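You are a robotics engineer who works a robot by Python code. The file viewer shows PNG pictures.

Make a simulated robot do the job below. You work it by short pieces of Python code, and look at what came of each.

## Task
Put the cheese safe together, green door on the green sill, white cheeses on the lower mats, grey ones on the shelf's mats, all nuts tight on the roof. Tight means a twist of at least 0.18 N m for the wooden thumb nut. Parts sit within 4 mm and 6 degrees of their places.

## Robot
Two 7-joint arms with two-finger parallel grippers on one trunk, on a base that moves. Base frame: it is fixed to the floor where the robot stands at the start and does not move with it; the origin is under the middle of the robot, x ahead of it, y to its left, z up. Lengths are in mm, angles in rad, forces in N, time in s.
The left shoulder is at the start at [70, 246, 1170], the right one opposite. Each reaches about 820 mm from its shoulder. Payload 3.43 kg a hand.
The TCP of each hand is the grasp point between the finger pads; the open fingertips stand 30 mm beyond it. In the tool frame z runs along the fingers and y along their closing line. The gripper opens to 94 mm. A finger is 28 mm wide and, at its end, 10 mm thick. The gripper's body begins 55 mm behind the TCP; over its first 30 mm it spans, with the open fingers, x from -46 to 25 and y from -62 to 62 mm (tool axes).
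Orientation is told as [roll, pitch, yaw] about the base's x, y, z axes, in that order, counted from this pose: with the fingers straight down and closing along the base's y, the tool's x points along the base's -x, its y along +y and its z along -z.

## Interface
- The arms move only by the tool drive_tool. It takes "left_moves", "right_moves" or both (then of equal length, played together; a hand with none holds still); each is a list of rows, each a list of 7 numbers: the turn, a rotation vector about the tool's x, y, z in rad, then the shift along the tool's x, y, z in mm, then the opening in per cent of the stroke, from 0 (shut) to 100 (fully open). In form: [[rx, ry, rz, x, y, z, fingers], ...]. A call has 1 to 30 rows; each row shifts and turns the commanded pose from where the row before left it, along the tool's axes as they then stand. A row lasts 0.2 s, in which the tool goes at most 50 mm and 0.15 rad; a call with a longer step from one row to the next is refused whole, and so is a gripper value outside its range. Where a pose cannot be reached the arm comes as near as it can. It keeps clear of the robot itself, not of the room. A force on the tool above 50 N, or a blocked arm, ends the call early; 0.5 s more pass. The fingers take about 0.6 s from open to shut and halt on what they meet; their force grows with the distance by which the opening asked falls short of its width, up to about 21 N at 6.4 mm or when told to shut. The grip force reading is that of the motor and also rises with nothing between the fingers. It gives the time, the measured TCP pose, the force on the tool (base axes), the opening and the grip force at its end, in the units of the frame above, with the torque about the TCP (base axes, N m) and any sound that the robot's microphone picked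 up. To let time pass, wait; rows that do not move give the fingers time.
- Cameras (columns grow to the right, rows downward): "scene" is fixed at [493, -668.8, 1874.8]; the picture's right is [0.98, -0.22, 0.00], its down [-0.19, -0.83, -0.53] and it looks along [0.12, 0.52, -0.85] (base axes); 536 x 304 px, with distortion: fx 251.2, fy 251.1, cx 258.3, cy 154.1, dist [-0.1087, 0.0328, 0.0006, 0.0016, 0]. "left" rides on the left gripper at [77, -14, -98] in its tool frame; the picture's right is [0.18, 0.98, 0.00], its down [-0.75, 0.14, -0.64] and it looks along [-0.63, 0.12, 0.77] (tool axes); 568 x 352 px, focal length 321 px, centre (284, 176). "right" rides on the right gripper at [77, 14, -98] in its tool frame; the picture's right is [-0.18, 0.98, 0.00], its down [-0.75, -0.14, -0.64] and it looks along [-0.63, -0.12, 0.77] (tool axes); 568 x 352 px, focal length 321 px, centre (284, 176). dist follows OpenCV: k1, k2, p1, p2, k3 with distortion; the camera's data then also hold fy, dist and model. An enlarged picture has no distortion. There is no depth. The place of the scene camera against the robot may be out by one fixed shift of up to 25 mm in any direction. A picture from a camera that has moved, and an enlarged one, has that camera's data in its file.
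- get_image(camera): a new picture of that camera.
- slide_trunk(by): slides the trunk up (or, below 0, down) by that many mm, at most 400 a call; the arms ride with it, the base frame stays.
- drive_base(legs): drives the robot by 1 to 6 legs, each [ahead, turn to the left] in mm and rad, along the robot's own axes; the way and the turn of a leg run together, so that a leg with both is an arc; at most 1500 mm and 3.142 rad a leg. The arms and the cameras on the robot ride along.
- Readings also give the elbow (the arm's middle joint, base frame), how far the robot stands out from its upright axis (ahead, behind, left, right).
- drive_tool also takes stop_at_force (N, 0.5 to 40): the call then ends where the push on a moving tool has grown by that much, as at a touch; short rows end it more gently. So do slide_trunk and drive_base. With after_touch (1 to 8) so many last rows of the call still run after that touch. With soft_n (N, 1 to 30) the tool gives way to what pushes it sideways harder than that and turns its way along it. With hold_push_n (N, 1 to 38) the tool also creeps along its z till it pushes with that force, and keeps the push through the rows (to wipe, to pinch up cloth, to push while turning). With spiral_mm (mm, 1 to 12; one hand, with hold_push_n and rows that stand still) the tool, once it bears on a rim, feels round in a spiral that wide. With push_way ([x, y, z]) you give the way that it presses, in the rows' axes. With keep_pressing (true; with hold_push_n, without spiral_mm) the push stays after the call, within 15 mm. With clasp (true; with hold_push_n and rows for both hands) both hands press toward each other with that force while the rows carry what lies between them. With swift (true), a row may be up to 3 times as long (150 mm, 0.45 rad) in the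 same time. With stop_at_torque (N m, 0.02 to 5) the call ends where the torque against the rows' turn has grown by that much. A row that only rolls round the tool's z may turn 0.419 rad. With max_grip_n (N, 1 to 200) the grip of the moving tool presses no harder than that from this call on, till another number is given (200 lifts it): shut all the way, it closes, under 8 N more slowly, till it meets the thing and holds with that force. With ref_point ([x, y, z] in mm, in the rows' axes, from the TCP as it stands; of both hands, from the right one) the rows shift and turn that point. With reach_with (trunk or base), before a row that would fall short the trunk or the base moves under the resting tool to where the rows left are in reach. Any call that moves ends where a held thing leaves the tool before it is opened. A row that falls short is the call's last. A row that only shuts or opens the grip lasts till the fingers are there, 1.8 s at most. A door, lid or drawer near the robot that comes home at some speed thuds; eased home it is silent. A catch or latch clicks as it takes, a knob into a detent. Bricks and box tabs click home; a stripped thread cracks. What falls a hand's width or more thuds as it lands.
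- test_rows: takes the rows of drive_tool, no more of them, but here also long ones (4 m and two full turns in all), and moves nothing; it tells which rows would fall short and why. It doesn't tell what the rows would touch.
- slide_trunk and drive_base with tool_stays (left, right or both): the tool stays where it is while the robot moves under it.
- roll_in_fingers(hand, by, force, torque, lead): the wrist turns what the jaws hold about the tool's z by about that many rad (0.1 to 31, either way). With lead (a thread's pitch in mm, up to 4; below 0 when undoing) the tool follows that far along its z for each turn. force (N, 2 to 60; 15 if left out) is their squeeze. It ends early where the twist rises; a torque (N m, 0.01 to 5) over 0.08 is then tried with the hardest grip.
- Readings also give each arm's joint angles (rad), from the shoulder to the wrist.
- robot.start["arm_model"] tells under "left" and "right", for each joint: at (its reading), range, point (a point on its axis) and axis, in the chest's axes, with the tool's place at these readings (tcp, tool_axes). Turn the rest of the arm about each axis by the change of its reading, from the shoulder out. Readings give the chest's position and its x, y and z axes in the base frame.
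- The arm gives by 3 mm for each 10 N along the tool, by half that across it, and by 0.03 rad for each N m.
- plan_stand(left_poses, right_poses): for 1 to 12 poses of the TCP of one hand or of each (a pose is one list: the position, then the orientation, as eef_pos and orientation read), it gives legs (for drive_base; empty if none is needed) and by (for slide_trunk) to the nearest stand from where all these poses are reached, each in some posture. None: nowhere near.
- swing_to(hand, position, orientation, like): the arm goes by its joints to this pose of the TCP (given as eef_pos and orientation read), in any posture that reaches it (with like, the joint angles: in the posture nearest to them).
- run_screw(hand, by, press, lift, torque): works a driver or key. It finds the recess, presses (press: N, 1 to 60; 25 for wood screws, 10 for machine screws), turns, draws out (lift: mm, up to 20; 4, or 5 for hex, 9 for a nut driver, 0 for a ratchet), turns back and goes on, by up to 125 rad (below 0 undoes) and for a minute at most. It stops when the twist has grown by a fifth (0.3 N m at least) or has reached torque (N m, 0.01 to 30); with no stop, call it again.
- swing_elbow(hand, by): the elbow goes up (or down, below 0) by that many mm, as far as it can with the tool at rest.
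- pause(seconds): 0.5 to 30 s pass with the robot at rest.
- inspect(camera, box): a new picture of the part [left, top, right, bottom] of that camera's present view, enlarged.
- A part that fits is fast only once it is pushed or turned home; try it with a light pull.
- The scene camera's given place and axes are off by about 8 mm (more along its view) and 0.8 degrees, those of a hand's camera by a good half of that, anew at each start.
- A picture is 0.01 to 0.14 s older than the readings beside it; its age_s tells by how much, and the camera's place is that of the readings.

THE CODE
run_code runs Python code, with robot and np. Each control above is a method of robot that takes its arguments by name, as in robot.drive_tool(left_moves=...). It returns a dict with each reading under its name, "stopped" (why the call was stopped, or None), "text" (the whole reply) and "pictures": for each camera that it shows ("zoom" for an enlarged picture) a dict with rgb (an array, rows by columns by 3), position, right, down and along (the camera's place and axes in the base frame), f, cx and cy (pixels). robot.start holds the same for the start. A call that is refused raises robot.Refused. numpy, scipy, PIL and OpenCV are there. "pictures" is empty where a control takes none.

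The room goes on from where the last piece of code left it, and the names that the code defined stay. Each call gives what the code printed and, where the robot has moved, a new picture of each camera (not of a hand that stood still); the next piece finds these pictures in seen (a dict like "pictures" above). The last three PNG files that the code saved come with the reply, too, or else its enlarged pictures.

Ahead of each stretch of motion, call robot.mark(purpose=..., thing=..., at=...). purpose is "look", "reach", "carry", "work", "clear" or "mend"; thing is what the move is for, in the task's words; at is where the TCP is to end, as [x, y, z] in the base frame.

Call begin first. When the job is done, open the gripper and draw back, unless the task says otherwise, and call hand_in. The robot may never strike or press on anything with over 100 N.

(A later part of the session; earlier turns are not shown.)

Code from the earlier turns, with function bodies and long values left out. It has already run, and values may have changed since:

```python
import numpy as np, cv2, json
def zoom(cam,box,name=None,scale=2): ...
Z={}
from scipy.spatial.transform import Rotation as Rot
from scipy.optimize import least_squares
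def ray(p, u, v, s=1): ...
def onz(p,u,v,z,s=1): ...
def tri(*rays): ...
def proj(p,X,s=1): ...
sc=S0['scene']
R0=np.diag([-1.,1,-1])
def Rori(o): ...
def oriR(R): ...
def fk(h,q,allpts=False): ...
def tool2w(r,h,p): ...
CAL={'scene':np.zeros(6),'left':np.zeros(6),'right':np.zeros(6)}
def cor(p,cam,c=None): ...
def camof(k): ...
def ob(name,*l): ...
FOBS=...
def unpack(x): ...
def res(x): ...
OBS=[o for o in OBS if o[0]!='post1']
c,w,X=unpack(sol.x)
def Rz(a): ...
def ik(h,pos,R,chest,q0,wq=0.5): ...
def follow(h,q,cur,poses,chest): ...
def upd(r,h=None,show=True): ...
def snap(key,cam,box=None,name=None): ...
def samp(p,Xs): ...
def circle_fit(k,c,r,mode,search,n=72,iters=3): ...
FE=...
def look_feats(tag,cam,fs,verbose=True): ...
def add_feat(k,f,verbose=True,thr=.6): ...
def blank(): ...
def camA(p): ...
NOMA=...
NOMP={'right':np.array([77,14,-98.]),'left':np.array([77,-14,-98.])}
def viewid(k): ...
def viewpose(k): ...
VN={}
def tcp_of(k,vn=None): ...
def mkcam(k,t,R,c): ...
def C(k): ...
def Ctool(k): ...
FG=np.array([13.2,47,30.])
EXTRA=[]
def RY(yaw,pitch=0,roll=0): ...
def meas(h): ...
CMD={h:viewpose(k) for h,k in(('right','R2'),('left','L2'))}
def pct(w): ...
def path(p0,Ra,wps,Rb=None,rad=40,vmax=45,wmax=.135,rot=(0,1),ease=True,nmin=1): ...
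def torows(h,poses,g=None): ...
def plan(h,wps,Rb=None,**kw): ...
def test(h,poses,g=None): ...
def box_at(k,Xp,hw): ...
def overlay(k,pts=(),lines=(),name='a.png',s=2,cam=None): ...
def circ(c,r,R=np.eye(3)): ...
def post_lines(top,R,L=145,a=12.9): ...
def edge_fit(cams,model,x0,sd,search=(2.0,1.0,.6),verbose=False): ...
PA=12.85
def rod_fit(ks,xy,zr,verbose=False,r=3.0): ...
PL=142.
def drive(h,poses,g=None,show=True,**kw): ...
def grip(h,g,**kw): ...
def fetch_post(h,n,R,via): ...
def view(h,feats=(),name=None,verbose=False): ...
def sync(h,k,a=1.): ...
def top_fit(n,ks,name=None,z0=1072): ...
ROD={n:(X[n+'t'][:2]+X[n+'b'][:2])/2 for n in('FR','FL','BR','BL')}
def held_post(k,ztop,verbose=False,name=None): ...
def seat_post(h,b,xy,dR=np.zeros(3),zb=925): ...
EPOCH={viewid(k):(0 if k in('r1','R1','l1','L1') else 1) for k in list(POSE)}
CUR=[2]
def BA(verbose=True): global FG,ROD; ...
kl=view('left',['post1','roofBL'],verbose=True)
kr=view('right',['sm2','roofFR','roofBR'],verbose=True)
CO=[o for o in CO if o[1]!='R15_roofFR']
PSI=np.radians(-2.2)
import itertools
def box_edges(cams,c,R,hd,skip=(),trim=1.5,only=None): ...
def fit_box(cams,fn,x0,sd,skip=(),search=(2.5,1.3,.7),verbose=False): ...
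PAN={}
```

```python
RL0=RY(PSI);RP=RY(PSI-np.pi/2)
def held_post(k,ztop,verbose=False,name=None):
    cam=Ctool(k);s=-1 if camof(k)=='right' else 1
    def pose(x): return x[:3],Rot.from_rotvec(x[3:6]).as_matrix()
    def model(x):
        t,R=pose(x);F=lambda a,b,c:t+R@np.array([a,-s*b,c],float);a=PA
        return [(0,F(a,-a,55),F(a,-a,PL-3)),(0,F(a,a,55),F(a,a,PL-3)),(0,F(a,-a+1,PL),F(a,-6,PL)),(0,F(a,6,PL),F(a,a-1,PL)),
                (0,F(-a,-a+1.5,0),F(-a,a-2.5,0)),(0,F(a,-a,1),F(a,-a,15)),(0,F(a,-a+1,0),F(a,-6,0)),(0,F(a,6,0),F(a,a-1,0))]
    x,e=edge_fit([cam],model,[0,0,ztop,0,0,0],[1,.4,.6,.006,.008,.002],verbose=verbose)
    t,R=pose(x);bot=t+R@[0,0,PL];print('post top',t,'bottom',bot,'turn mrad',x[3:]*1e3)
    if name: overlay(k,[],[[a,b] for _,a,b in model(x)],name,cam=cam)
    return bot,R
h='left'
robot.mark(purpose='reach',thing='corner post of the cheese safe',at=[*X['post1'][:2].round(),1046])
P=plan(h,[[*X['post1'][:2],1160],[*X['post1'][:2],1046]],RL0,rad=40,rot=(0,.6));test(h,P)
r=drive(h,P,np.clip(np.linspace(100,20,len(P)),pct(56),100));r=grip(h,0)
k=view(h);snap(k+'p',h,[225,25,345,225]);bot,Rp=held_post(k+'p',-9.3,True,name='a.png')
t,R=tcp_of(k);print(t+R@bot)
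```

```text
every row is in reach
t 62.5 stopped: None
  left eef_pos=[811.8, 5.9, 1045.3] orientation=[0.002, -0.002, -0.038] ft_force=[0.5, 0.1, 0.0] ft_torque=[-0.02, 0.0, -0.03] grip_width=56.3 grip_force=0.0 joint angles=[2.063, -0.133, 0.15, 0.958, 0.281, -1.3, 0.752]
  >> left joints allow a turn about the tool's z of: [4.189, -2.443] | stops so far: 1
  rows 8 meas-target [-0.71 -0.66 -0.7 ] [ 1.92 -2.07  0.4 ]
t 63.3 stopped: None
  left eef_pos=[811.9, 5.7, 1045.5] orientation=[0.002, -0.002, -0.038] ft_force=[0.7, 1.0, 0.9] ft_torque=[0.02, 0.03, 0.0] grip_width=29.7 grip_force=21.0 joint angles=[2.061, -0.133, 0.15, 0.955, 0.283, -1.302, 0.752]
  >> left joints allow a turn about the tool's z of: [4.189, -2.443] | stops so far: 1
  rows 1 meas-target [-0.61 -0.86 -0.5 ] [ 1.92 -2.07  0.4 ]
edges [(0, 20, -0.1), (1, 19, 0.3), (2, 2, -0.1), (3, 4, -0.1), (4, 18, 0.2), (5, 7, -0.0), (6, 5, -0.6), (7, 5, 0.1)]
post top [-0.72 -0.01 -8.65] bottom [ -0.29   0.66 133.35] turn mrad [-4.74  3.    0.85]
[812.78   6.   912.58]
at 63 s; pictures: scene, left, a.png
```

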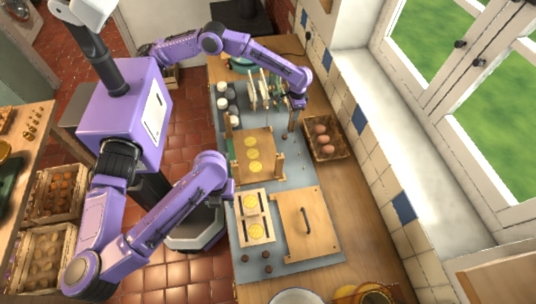

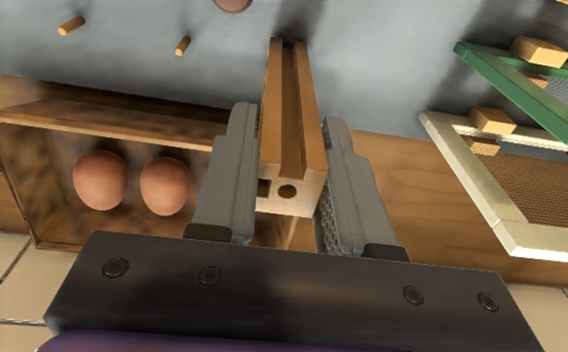

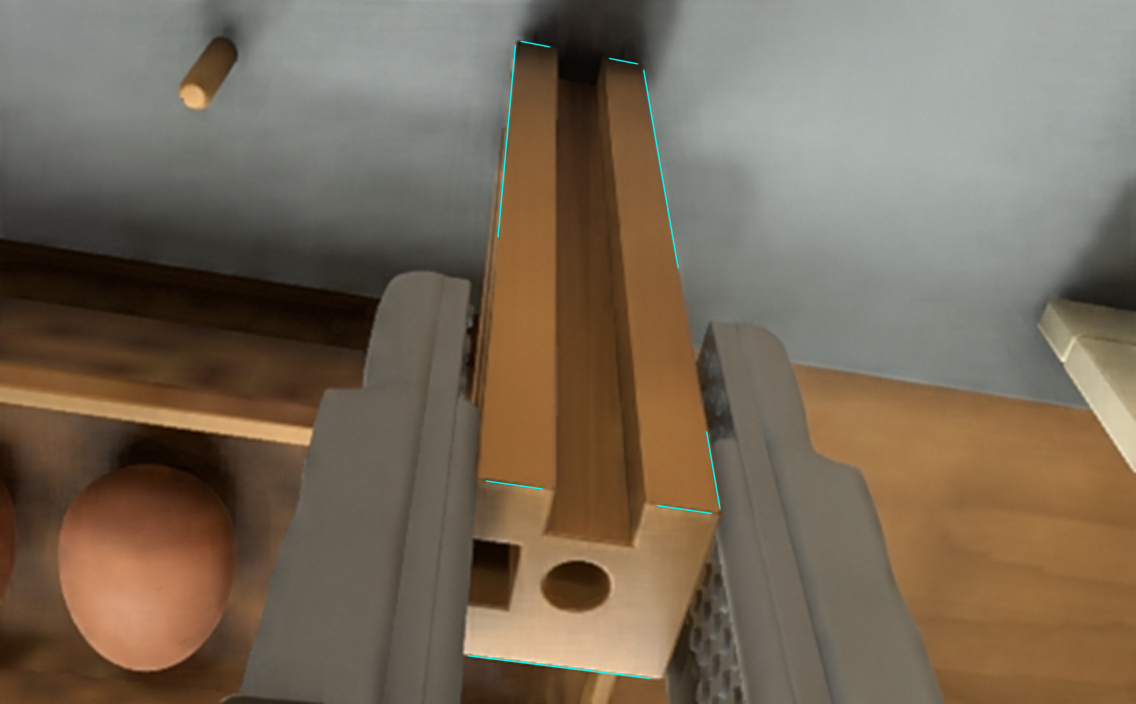

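```python
c=CMD[h][0]
robot.mark(purpose='carry',thing='corner post of the cheese safe',at=[*ROD['BL'].round(),1063])
P=plan(h,[[c[0],c[1],1255],[*ROD['BL'],1241]],RL0,rad=75);test(h,P)
r=drive(h,P)
k=view(h,['mat1','mat2','mat3','roofBL'],verbose=True)
snap(k+'p',h,[225,0,345,225]);bot,Rp=held_post(k+'p',-8.8,False,name='a.png')
t,R=tcp_of(k);b=t+R@bot;print('bottom world',b,'axis',R@Rp@[0,0,1]*1e3,'rod',ROD['BL'])
snap('S13','scene',box_at('S2',[*ROD['BL'],1100],18));Rw=R@Rp@R0.T
overlay('S13',[],post_lines(b+Rw@[0,0,PL],Rw,PL)+[circ([*ROD['BL'],1082],3)],'b.png')
x,e=rod_fit([k+'p','S13'],ROD['BL'],[(980,1065),(1030,1076)],True);print(x,e)
```

```text
every row is in reach
t 65.6 stopped: None
  left eef_pos=[698.4, 19.0, 1241.9] orientation=[0.002, -0.004, -0.038] ft_force=[-0.7, -0.3, -0.7] ft_torque=[0.01, 0.01, -0.01] grip_width=29.7 grip_force=21.1 joint angles=[2.733, -0.075, 0.26, 1.466, 0.394, -1.499, 0.88]
  >> left joints allow a turn about the tool's z of: [5.411, -1.222] | stops so far: 1
  rows 9 meas-target [ 0.52 -1.67  0.9 ] [ 1.85 -4.07  0.4 ]
L19_roofBL roofBL [ 1.74 -1.8   0.  ] r 4.01 q 1.00 True
post top [-0.95  0.13 -8.5 ] bottom [ -0.24   0.45 133.5 ] turn mrad [-2.21  5.05  0.39]
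bottom world [ 698.48   19.25 1107.43] axis [  -2.04    4.73 -999.99] rod [697.88  20.67]
edges [(0, 8, 0.1), (1, 8, -0.0), (2, 17, -0.2), (3, 14, -0.0)]
[697.35  19.15   2.77] [0.08 0.11 0.05]
at 66 s; pictures: scene, left, a.png, b.png
```

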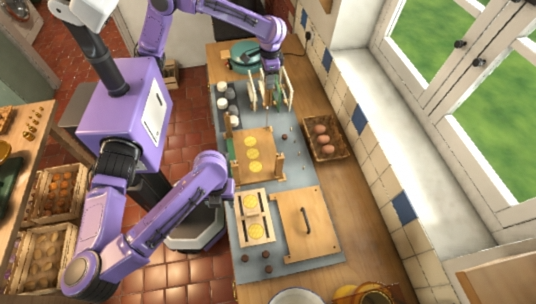

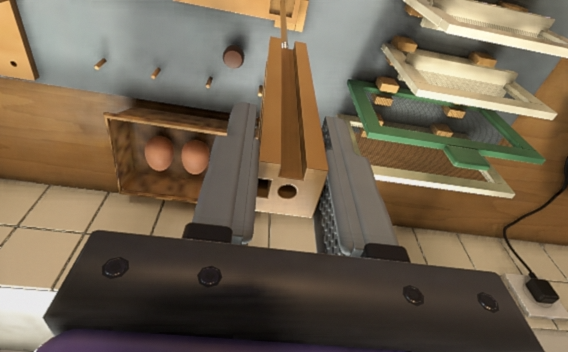

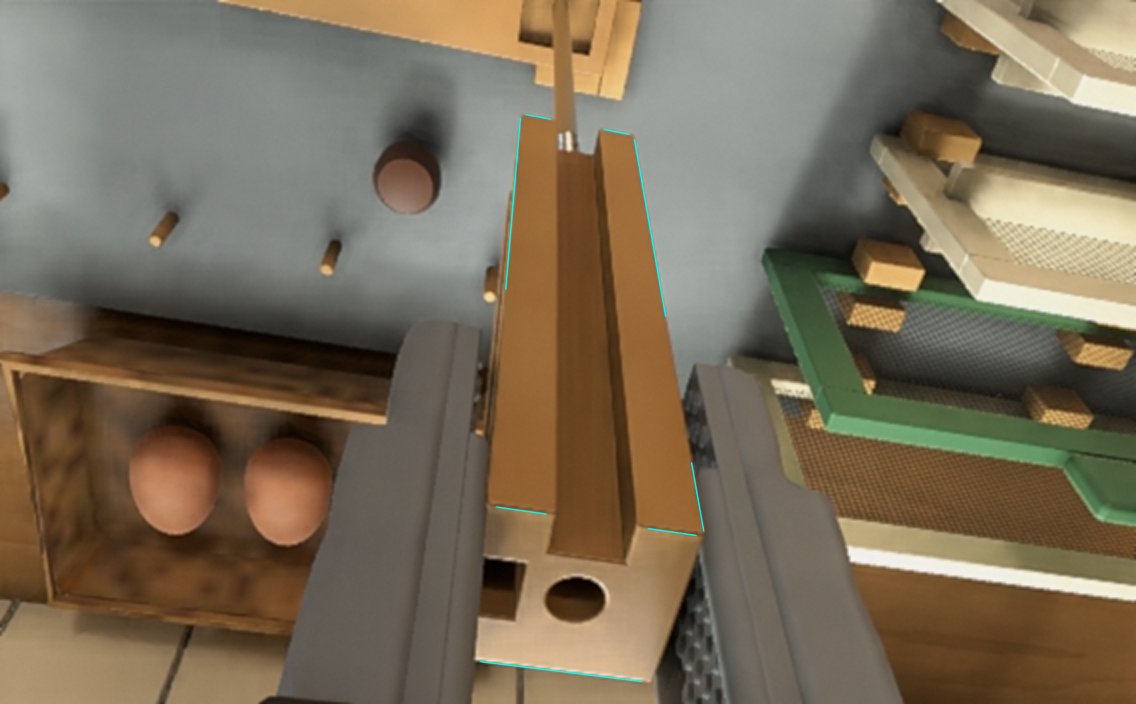

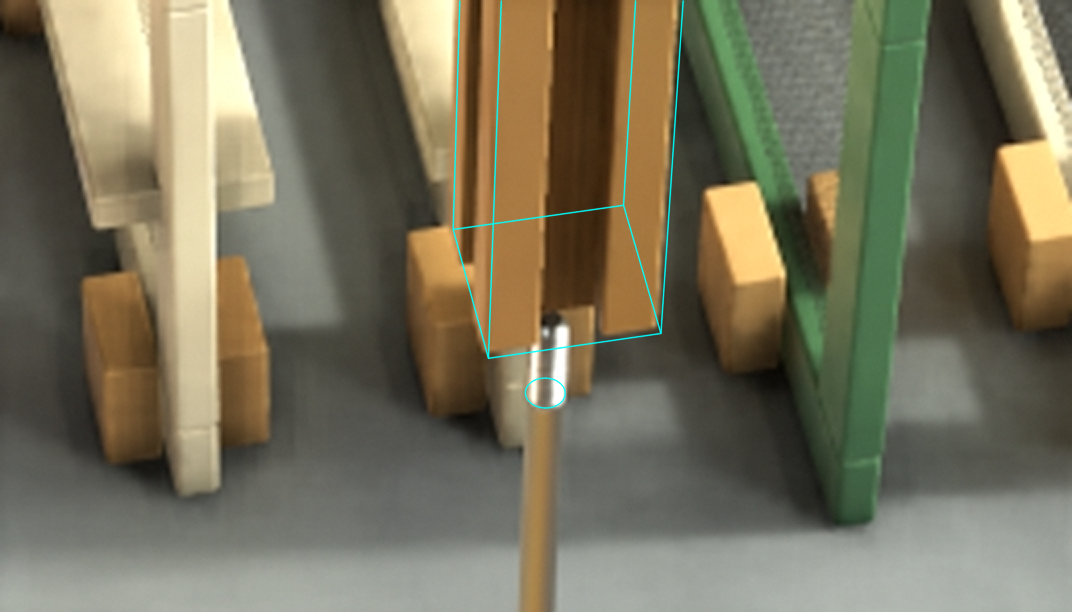

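```python
r=seat_post(h,b,[b[0]-.55,b[1]],dR=np.array([-.002,-.001,0]))
k=view(h,['mat1','mat2','mat3','roofBL'],verbose=True);t,R=tcp_of(k);print('post bottom',t+R@bot)
snap(k+'f',h,box_at(k,[*ROD['BL'],940],60),'a.png');
snap('S14f','scene',box_at('S2',[*ROD['BL'],938],10),'b.png');
```

```text
t 73.9 stopped: stopped in row 11 (left hand): the force on the tool changed by as much as was asked; the commanded pose now lies on the row's line, as far along as the tool got
  left eef_pos=[697.9, 19.4, 1063.5] orientation=[-0.005, 0.001, -0.042] ft_force=[-0.9, -0.6, 0.6] ft_torque=[-0.02, 0.05, -0.07] grip_width=29.7 grip_force=20.9 joint angles=[2.473, -0.136, 0.211, 1.634, 0.23, -0.967, 0.688]
  >> left joints allow a turn about the tool's z of: [4.712, -0.698] | stops so far: 1 | stopped in row 11 (left hand): the force on the tool changed by as much as was asked; the commanded pose now lies on the row's line, as far along as the tool got
  rows 11 meas-target [ 0.7  -1.54  4.93] [-2.95  2.2  -3.6 ]
post bottom [697.02  18.91 930.21]
at 74 s; pictures: scene, left, a.png, b.png
```

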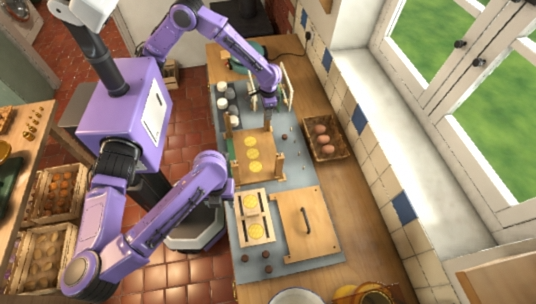

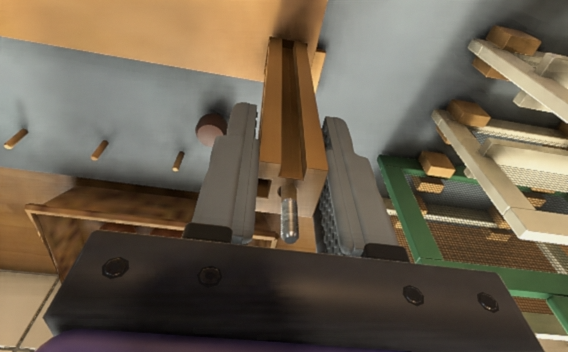

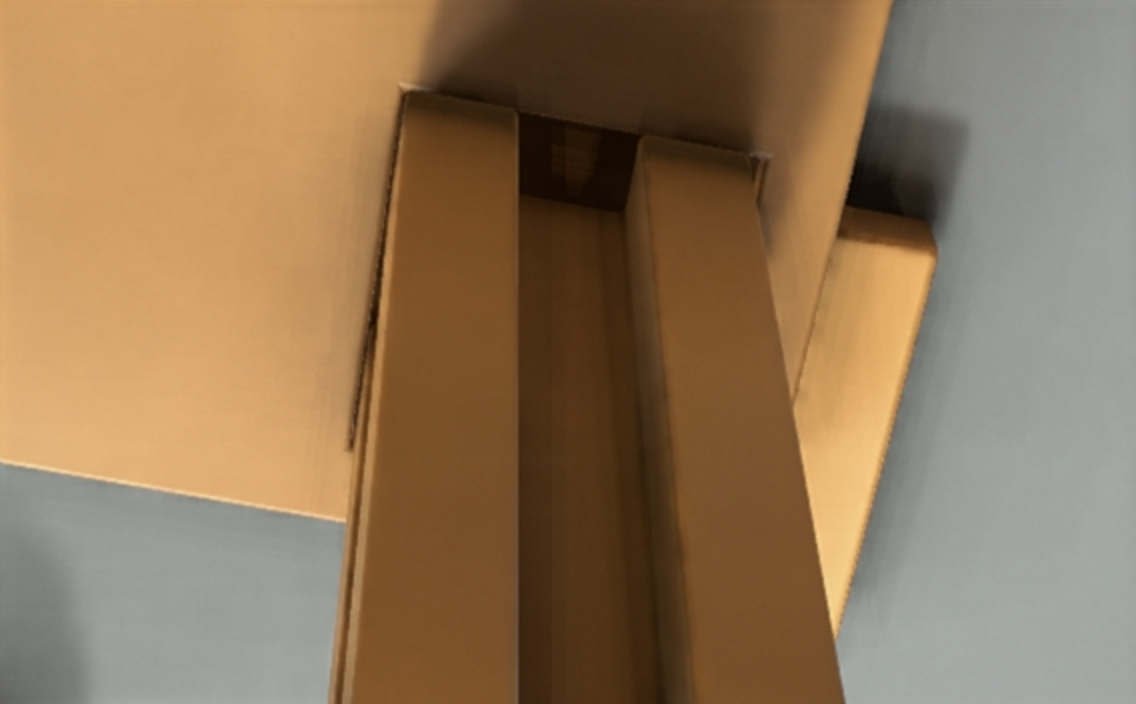

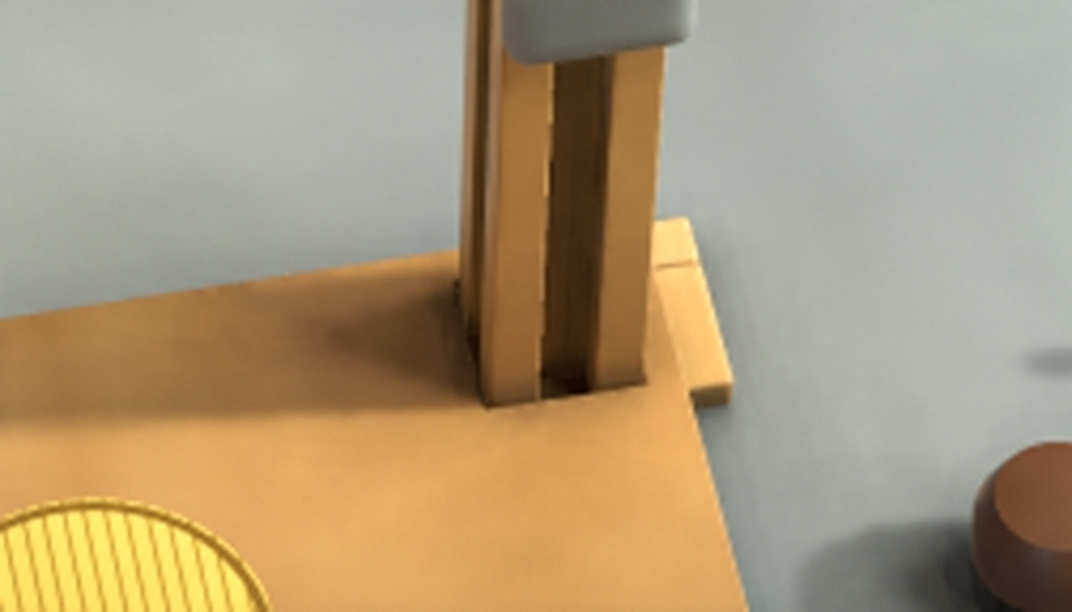

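```python
robot.mark(purpose='clear',thing='corner post of the cheese safe',at=[698,20,1150])
grip(h,pct(56),show=False)
c=CMD[h][0]
robot.mark(purpose='mend',thing='front left corner post',at=[528,27,1069])
P=plan(h,[[c[0],c[1],1160],[*ROD['FL'],1160],[*ROD['FL'],1069]],RL0,rad=30);test(h,P)
r=drive(h,P)
k=view(h,['mat1','mat2','mat3','roofBL','roofFL'],verbose=True);BA()
snap(k+'f',h,box_at(k,[*ROD['FL'],940],50),'a.png')
snap(k+'p',h,[225,25,345,225]);bot,Rp=held_post(k+'p',-9,True,name='b.png');t,R=tcp_of(k);print(t,t+R@bot,Rot.from_matrix(R@RL0.T).as_rotvec()*1e3,CMD[h][0])
```

```text
every row is in reach
t 76.8 stopped: None
  left eef_pos=[527.8, 26.4, 1068.6] orientation=[-0.002, 0.002, -0.036] ft_force=[0.0, 0.9, 0.4] ft_torque=[0.0, 0.0, -0.01] grip_width=55.6 grip_force=0.0 joint angles=[2.777, 0.061, 0.517, 2.255, -0.199, -0.733, 1.147]
  >> left joints allow a turn about the tool's z of: [5.76, -2.443] | stops so far: 1
  rows 9 meas-target [-0.22 -0.98 -0.4 ] [-1.92  2.07  2.4 ]
L21_mat1 mat1 [-0.78 -0.39  0.  ] r 28.52 q 1.00 True
L21_mat2 mat2 [-0.65 -0.54  0.  ] r 28.52 q 1.00 True
L21_mat3 mat3 [-0.6 -0.7  0. ] r 28.50 q 0.69 True
scene [ 7.99 -0.61 16.46] [-0.08  0.08  0.38] sd [1.87 1.66 1.14]
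left [-2.74 -3.   -4.98] [-0.1   0.48  0.41] sd [0.33 0.57 0.91]
right [ 1.42 -3.77 -3.84] [-0.18 -0.6  -0.33] sd [0.23 0.51 0.76]
odo [[0.38, -0.42, 0.16], [-0.09, -0.37, 0.83]] rms 0.51 rods {'FR': array([ 519.26, -202.77]), 'FL': array([528.07,  27.06]), 'BR': array([ 688.98, -209.46]), 'BL': array([697.97,  20.34])} mat2 [608.5  -91.19 933.26] [0.43 0.38 0.91] post1 [ 812.64    6.31 1054.93]
psi -2.2 mats -2.18
edges [(0, 13, 0.4), (1, 12, -1.7), (2, 4, -0.2), (3, 4, 0.1), (4, 15, 0.6), (5, 7, 0.1), (6, 5, -0.7), (7, 5, 0.1)]
post top [ 0.42  1.02 -8.31] bottom [  0.26  -0.4  133.68] turn mrad [ 9.95 -1.16  0.64]
[ 527.64   26.61 1068.57] [527.04  26.06 934.9 ] [-1.26  2.48  1.8 ] [ 528.02   27.38 1069.  ]
at 77 s; pictures: scene, left, a.png, b.png
```

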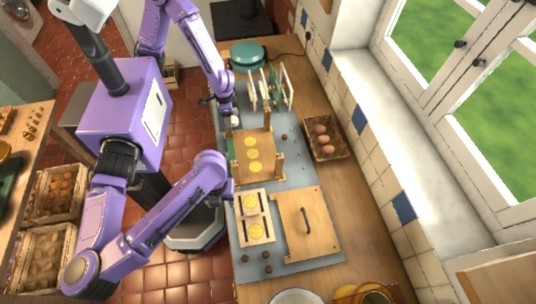

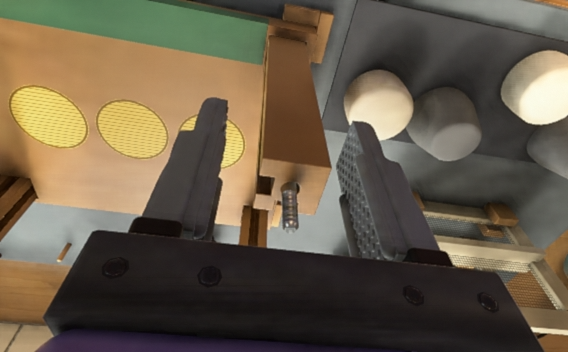

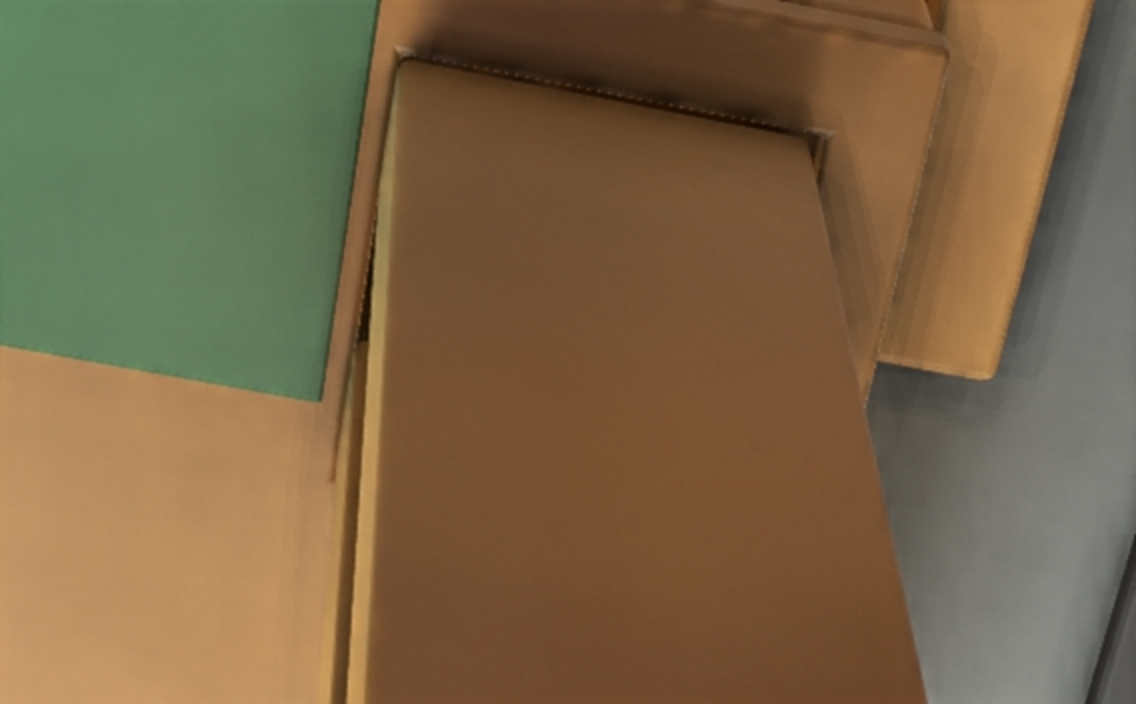

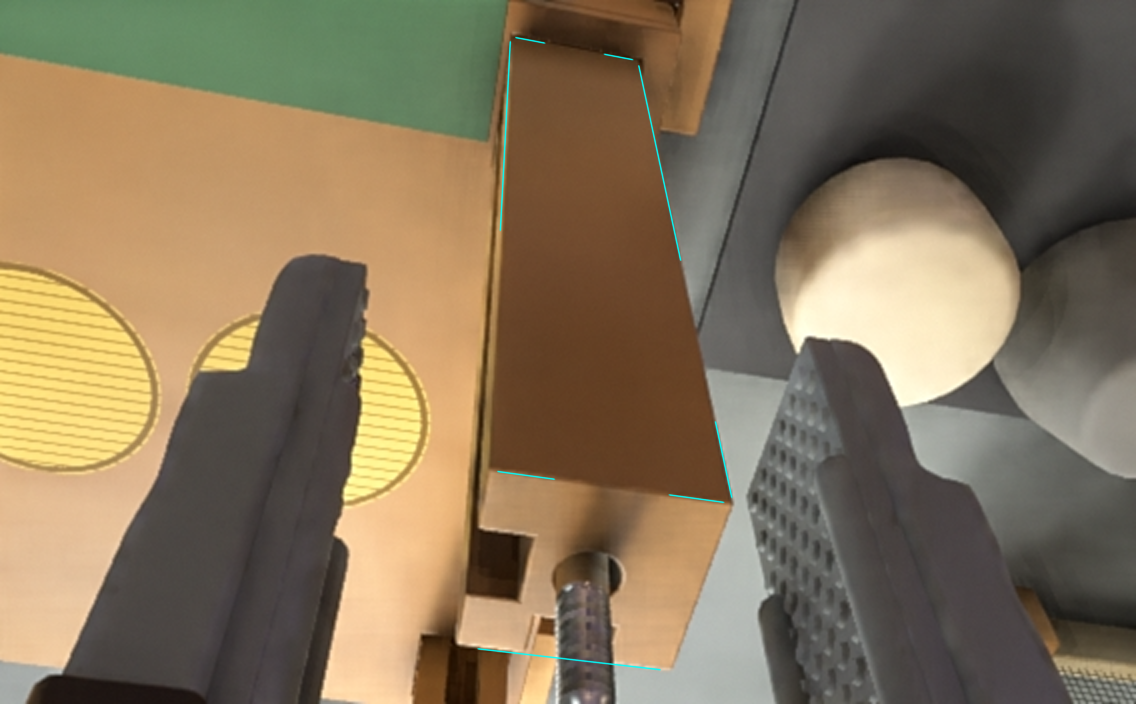

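```python
c=CMD[h][0]+[0,0.7,0];Q=Rot.from_rotvec([.002,0,-.002]).as_matrix()@CMD[h][1]
r=drive(h,[(c,Q)],0,show=False)
Q=Rot.from_rotvec([0,-.003,0]).as_matrix()@Q;c=c+[.7,0,.7]
r=drive(h,[(c,Q),(c,Q),(c-[0,0,4],Q),(c-[0,0,10],Q)],stop_at_force=8)
k=view(h,['mat1','mat2','mat3'])
snap(k+'f',h,box_at(k,[*ROD['FL'],940],50),'a.png')
snap(k+'p',h,[225,25,345,225]);bot,Rp=held_post(k+'p',-8.5,False,name='b.png');t,R=tcp_of(k);print(t,t+R@bot)
```

```text
t 79.3 stopped: stopped in row 4 (left hand): the force on the tool changed by as much as was asked; the commanded pose now lies on the row's line, as far along as the tool got
  left eef_pos=[528.7, 26.6, 1069.0] orientation=[-0.002, 0.004, -0.039] ft_force=[0.4, 0.1, 0.2] ft_torque=[-0.04, 0.04, -0.03] grip_width=29.8 grip_force=20.9 joint angles=[2.775, 0.061, 0.511, 2.253, -0.195, -0.733, 1.138]
  >> left joints allow a turn about the tool's z of: [5.76, -2.443] | stops so far: 1 | stopped in row 4 (left hand): the force on the tool changed by as much as was asked; the commanded pose now lies on the row's line, as far along as the tool got
  rows 4 meas-target [-0.02 -1.48  9.3 ] [-3.84  7.08  1.4 ]
post top [-0.09  0.16 -8.32] bottom [  0.03  -0.2  133.68] turn mrad [ 2.54  0.89 -0.02]
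[ 528.25   26.81 1068.31] [527.56  26.44 934.63]
at 79 s; pictures: scene, left, a.png, b.png
```

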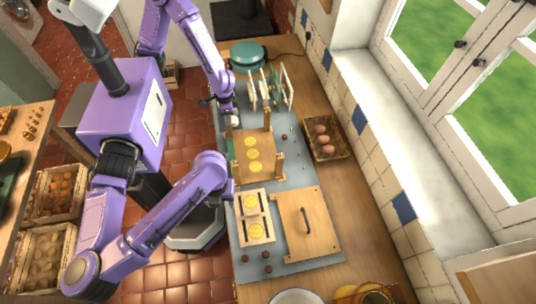

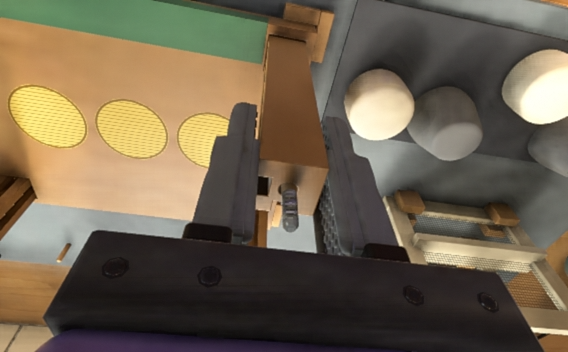

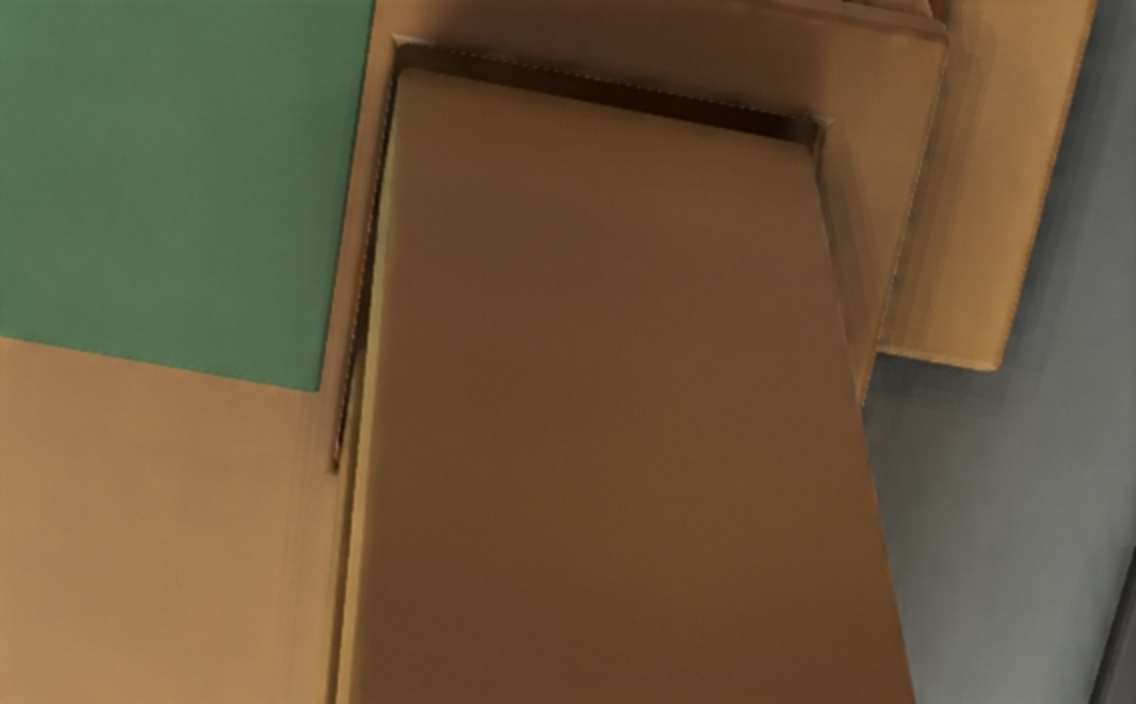

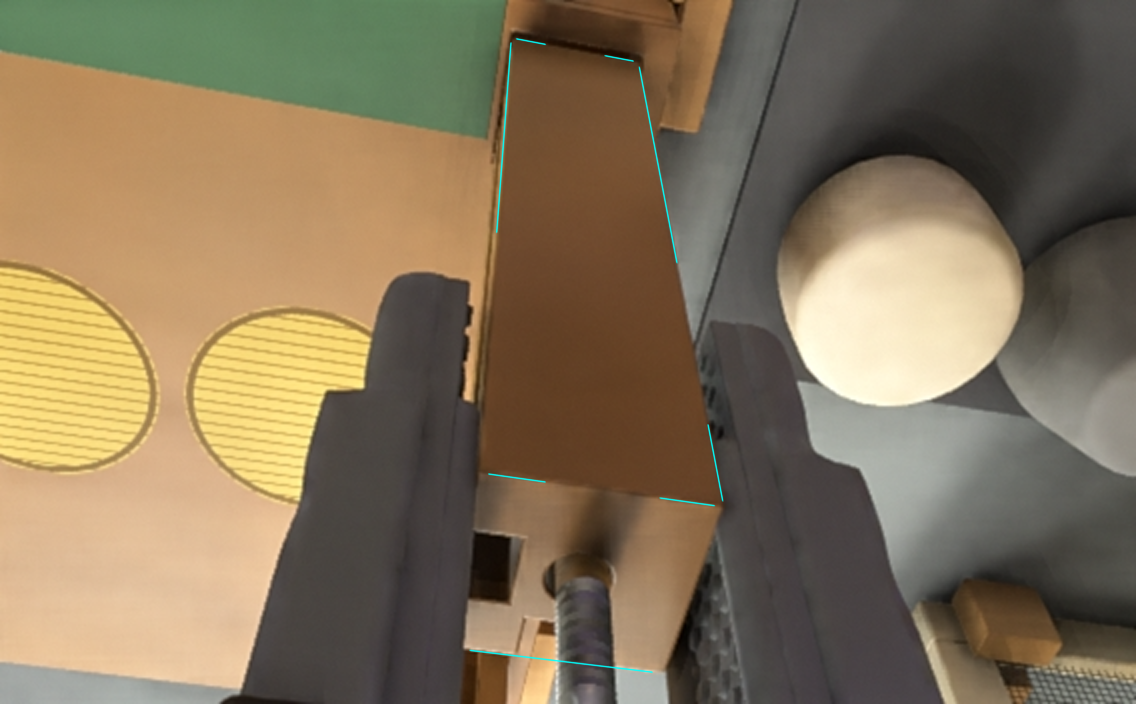

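```python
c,Q=CMD[h];c=c+[-.6,0.1,.3]
r=drive(h,[(c,Q),(c,Q)])
k=view(h);snap(k+'f',h,box_at(k,[*ROD['FL'],940],50),'a.png');
```

```text
t 79.7 stopped: None
  left eef_pos=[528.7, 26.6, 1069.0] orientation=[0.0, 0.003, -0.037] ft_force=[-1.0, 1.2, 0.7] ft_torque=[0.0, 0.06, 0.03] grip_width=29.8 grip_force=21.4 joint angles=[2.775, 0.059, 0.513, 2.253, -0.195, -0.733, 1.14]
  >> left joints allow a turn about the tool's z of: [5.76, -2.443] | stops so far: 1
  rows 2 meas-target [ 0.58 -1.58 -0.3 ] [-1.89  6.    3.4 ]
at 80 s; pictures: scene, a.png
```

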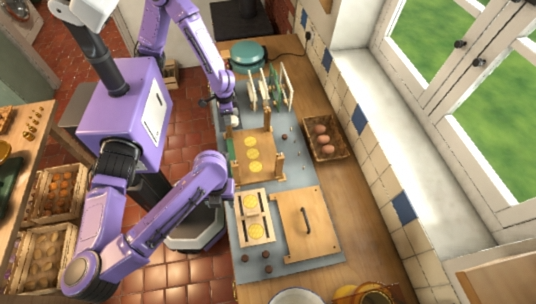

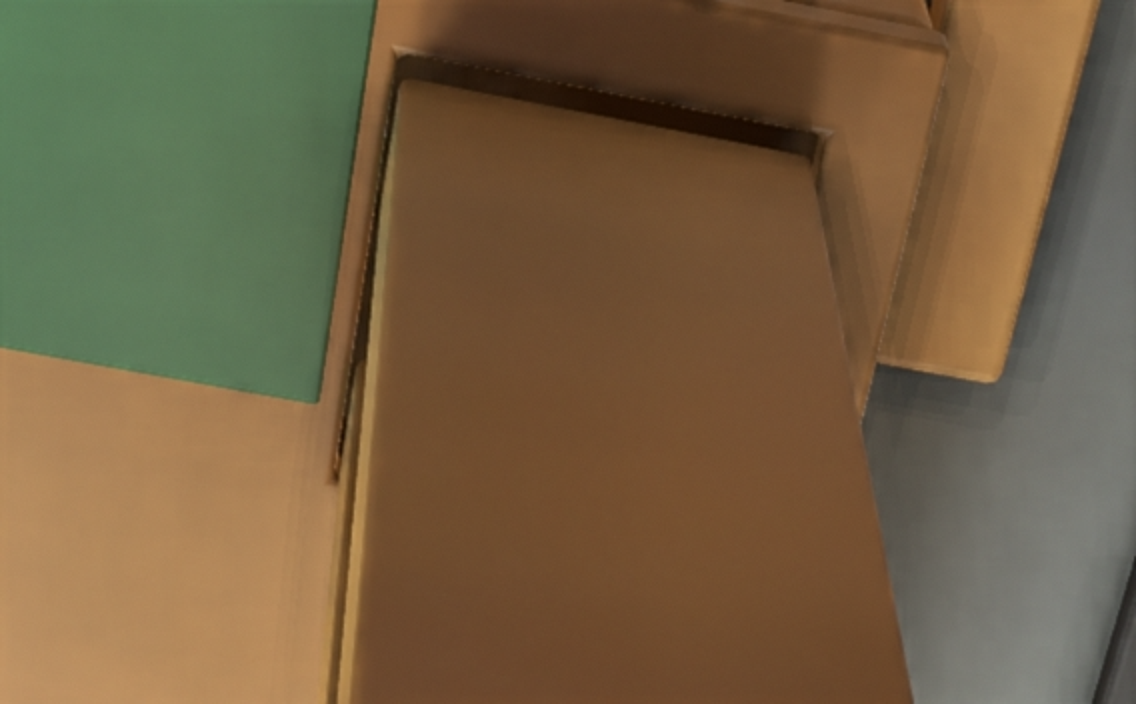

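```python
c,Q=CMD[h];Ry=lambda a:Rot.from_rotvec([0,a,0]).as_matrix()
P=[(c+[-.1,0,-.4],Ry(.004)@Q),(c+[-.3,0,-.8],Ry(.008)@Q),(c+[-.4,0,-1.2],Ry(.011)@Q),(c+[-.4,0,-1.5],Ry(.011)@Q),(c+[-.3,0,-4],Ry(.008)@Q),(c+[-.2,0,-10],Ry(.006)@Q)]
r=drive(h,P,stop_at_force=9)
k=view(h,['mat1','mat2','mat3']);snap(k+'f',h,box_at(k,[*ROD['FL'],940],50),'a.png')
snap(k+'p',h,[225,25,345,225]);bot,Rp=held_post(k+'p',-8.5,False);t,R=tcp_of(k);print(t,t+R@bot)
```

```text
t 81.6 stopped: stopped in row 6 (left hand): the force on the tool changed by as much as was asked; the commanded pose now lies on the row's line, as far along as the tool got
  left eef_pos=[528.3, 27.9, 1069.1] orientation=[0.0, -0.001, -0.037] ft_force=[-0.2, 0.2, -0.3] ft_torque=[0.01, -0.05, 0.0] grip_width=29.8 grip_force=20.7 joint angles=[2.779, 0.054, 0.515, 2.255, -0.194, -0.728, 1.14]
  >> left joints allow a turn about the tool's z of: [5.76, -2.443] | stops so far: 1 | stopped in row 6 (left hand): the force on the tool changed by as much as was asked; the commanded pose now lies on the row's line, as far along as the tool got
  rows 6 meas-target [ 0.38 -0.28  9.8 ] [-2.03 -4.    3.4 ]
post top [-0.35  0.26 -8.38] bottom [  0.17   0.09 133.62] turn mrad [ 1.23  3.61 -0.51]
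[ 527.9    26.77 1068.41] [527.79  26.76 934.79]
at 82 s; pictures: scene, a.png
```

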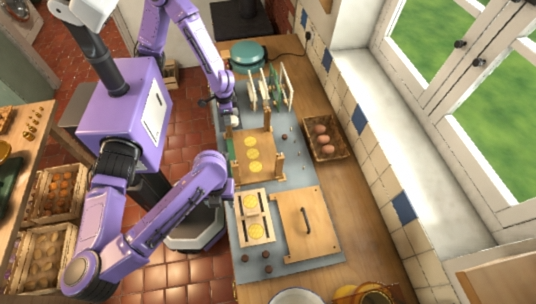

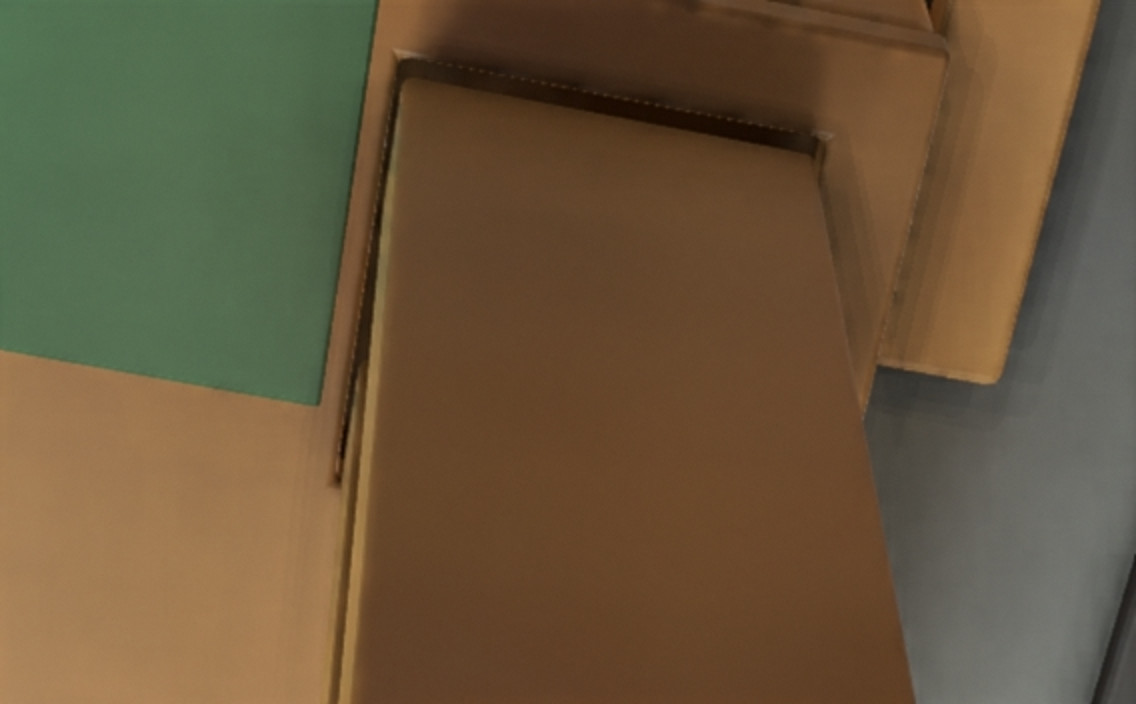

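```python
c,Q=CMD[h];print(c);c=np.r_[c[0],c[1]-.1,1070.6];Q=Ry(.001)@Q
r=drive(h,[(c,Q),(c,Q),(c,Q)])
k=view(h,['mat1','mat2','mat3']);snap(k+'f',h,box_at(k,[*ROD['FL'],940],50),'a.png')
snap('S15f','scene',box_at('S2',[*ROD['FL'],938],10),'b.png');print(tcp_of(k)[0])
```

```text
[ 527.76   28.18 1069.09]
t 82.4 stopped: None
  left eef_pos=[528.9, 26.7, 1069.9] orientation=[0.001, 0.009, -0.036] ft_force=[0.0, -0.3, -0.5] ft_torque=[0.0, -0.01, -0.04] grip_width=29.8 grip_force=20.2 joint angles=[2.775, 0.059, 0.515, 2.25, -0.187, -0.742, 1.138]
  >> left joints allow a turn about the tool's z of: [5.76, -2.443] | stops so far: 1
  rows 3 meas-target [ 1.14 -1.38 -0.7 ] [-0.65  4.95  4.4 ]
[ 528.53   26.35 1069.  ]
at 82 s; pictures: scene, a.png, b.png
```

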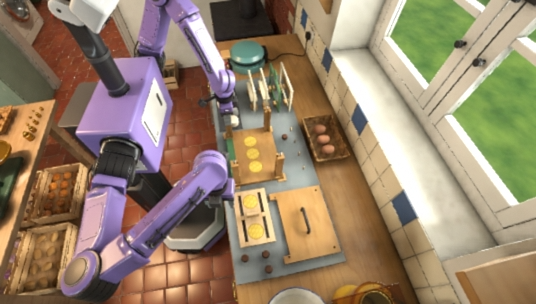

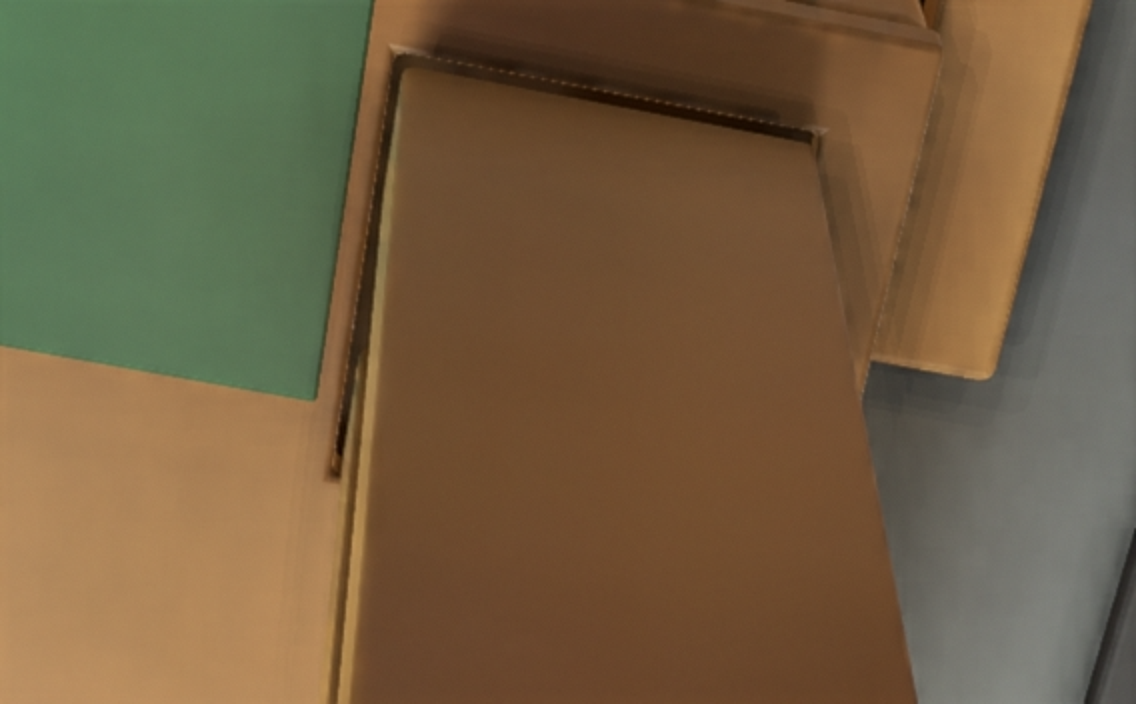

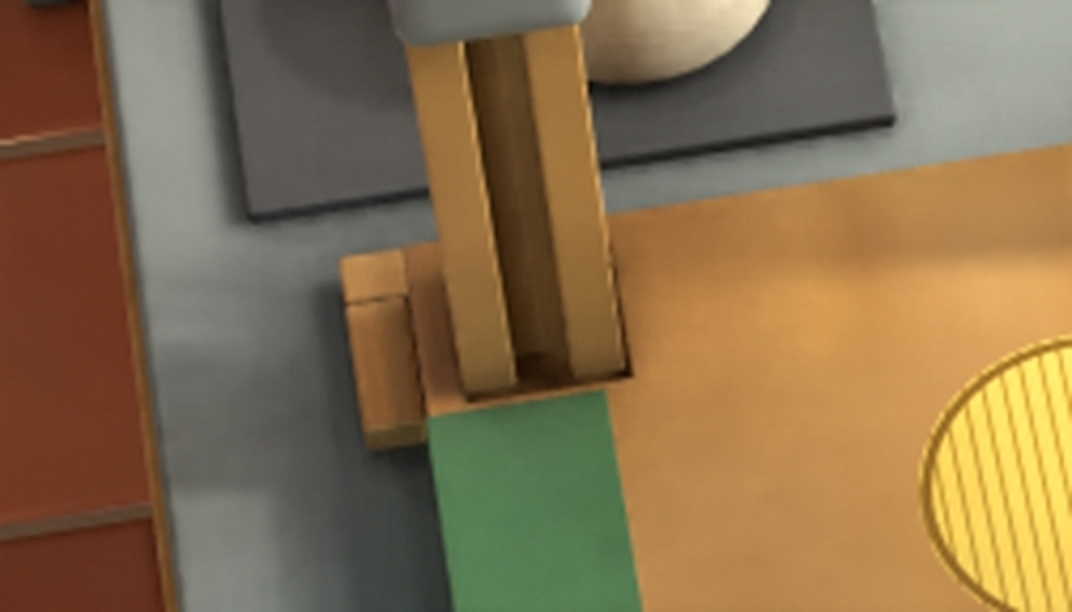

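```python
r=grip(h,pct(56))
k=view(h);snap(k+'f',h,box_at(k,[*ROD['FL'],940],50),'a.png')
snap('S16f','scene',box_at('S2',[*ROD['FL'],938],10),'b.png')
```

```text
t 82.9 stopped: None
  left eef_pos=[529.0, 26.4, 1069.9] orientation=[0.001, 0.009, -0.036] ft_force=[0.1, 0.7, -0.1] ft_torque=[-0.02, -0.01, 0.02] grip_width=55.5 grip_force=0.1 joint angles=[2.775, 0.059, 0.515, 2.248, -0.187, -0.742, 1.138]
  >> left joints allow a turn about the tool's z of: [5.76, -2.443] | stops so far: 1
  rows 1 meas-target [ 1.24 -1.68 -0.7 ] [-0.65  4.95  4.4 ]
at 83 s; pictures: scene, left, a.png, b.png
```

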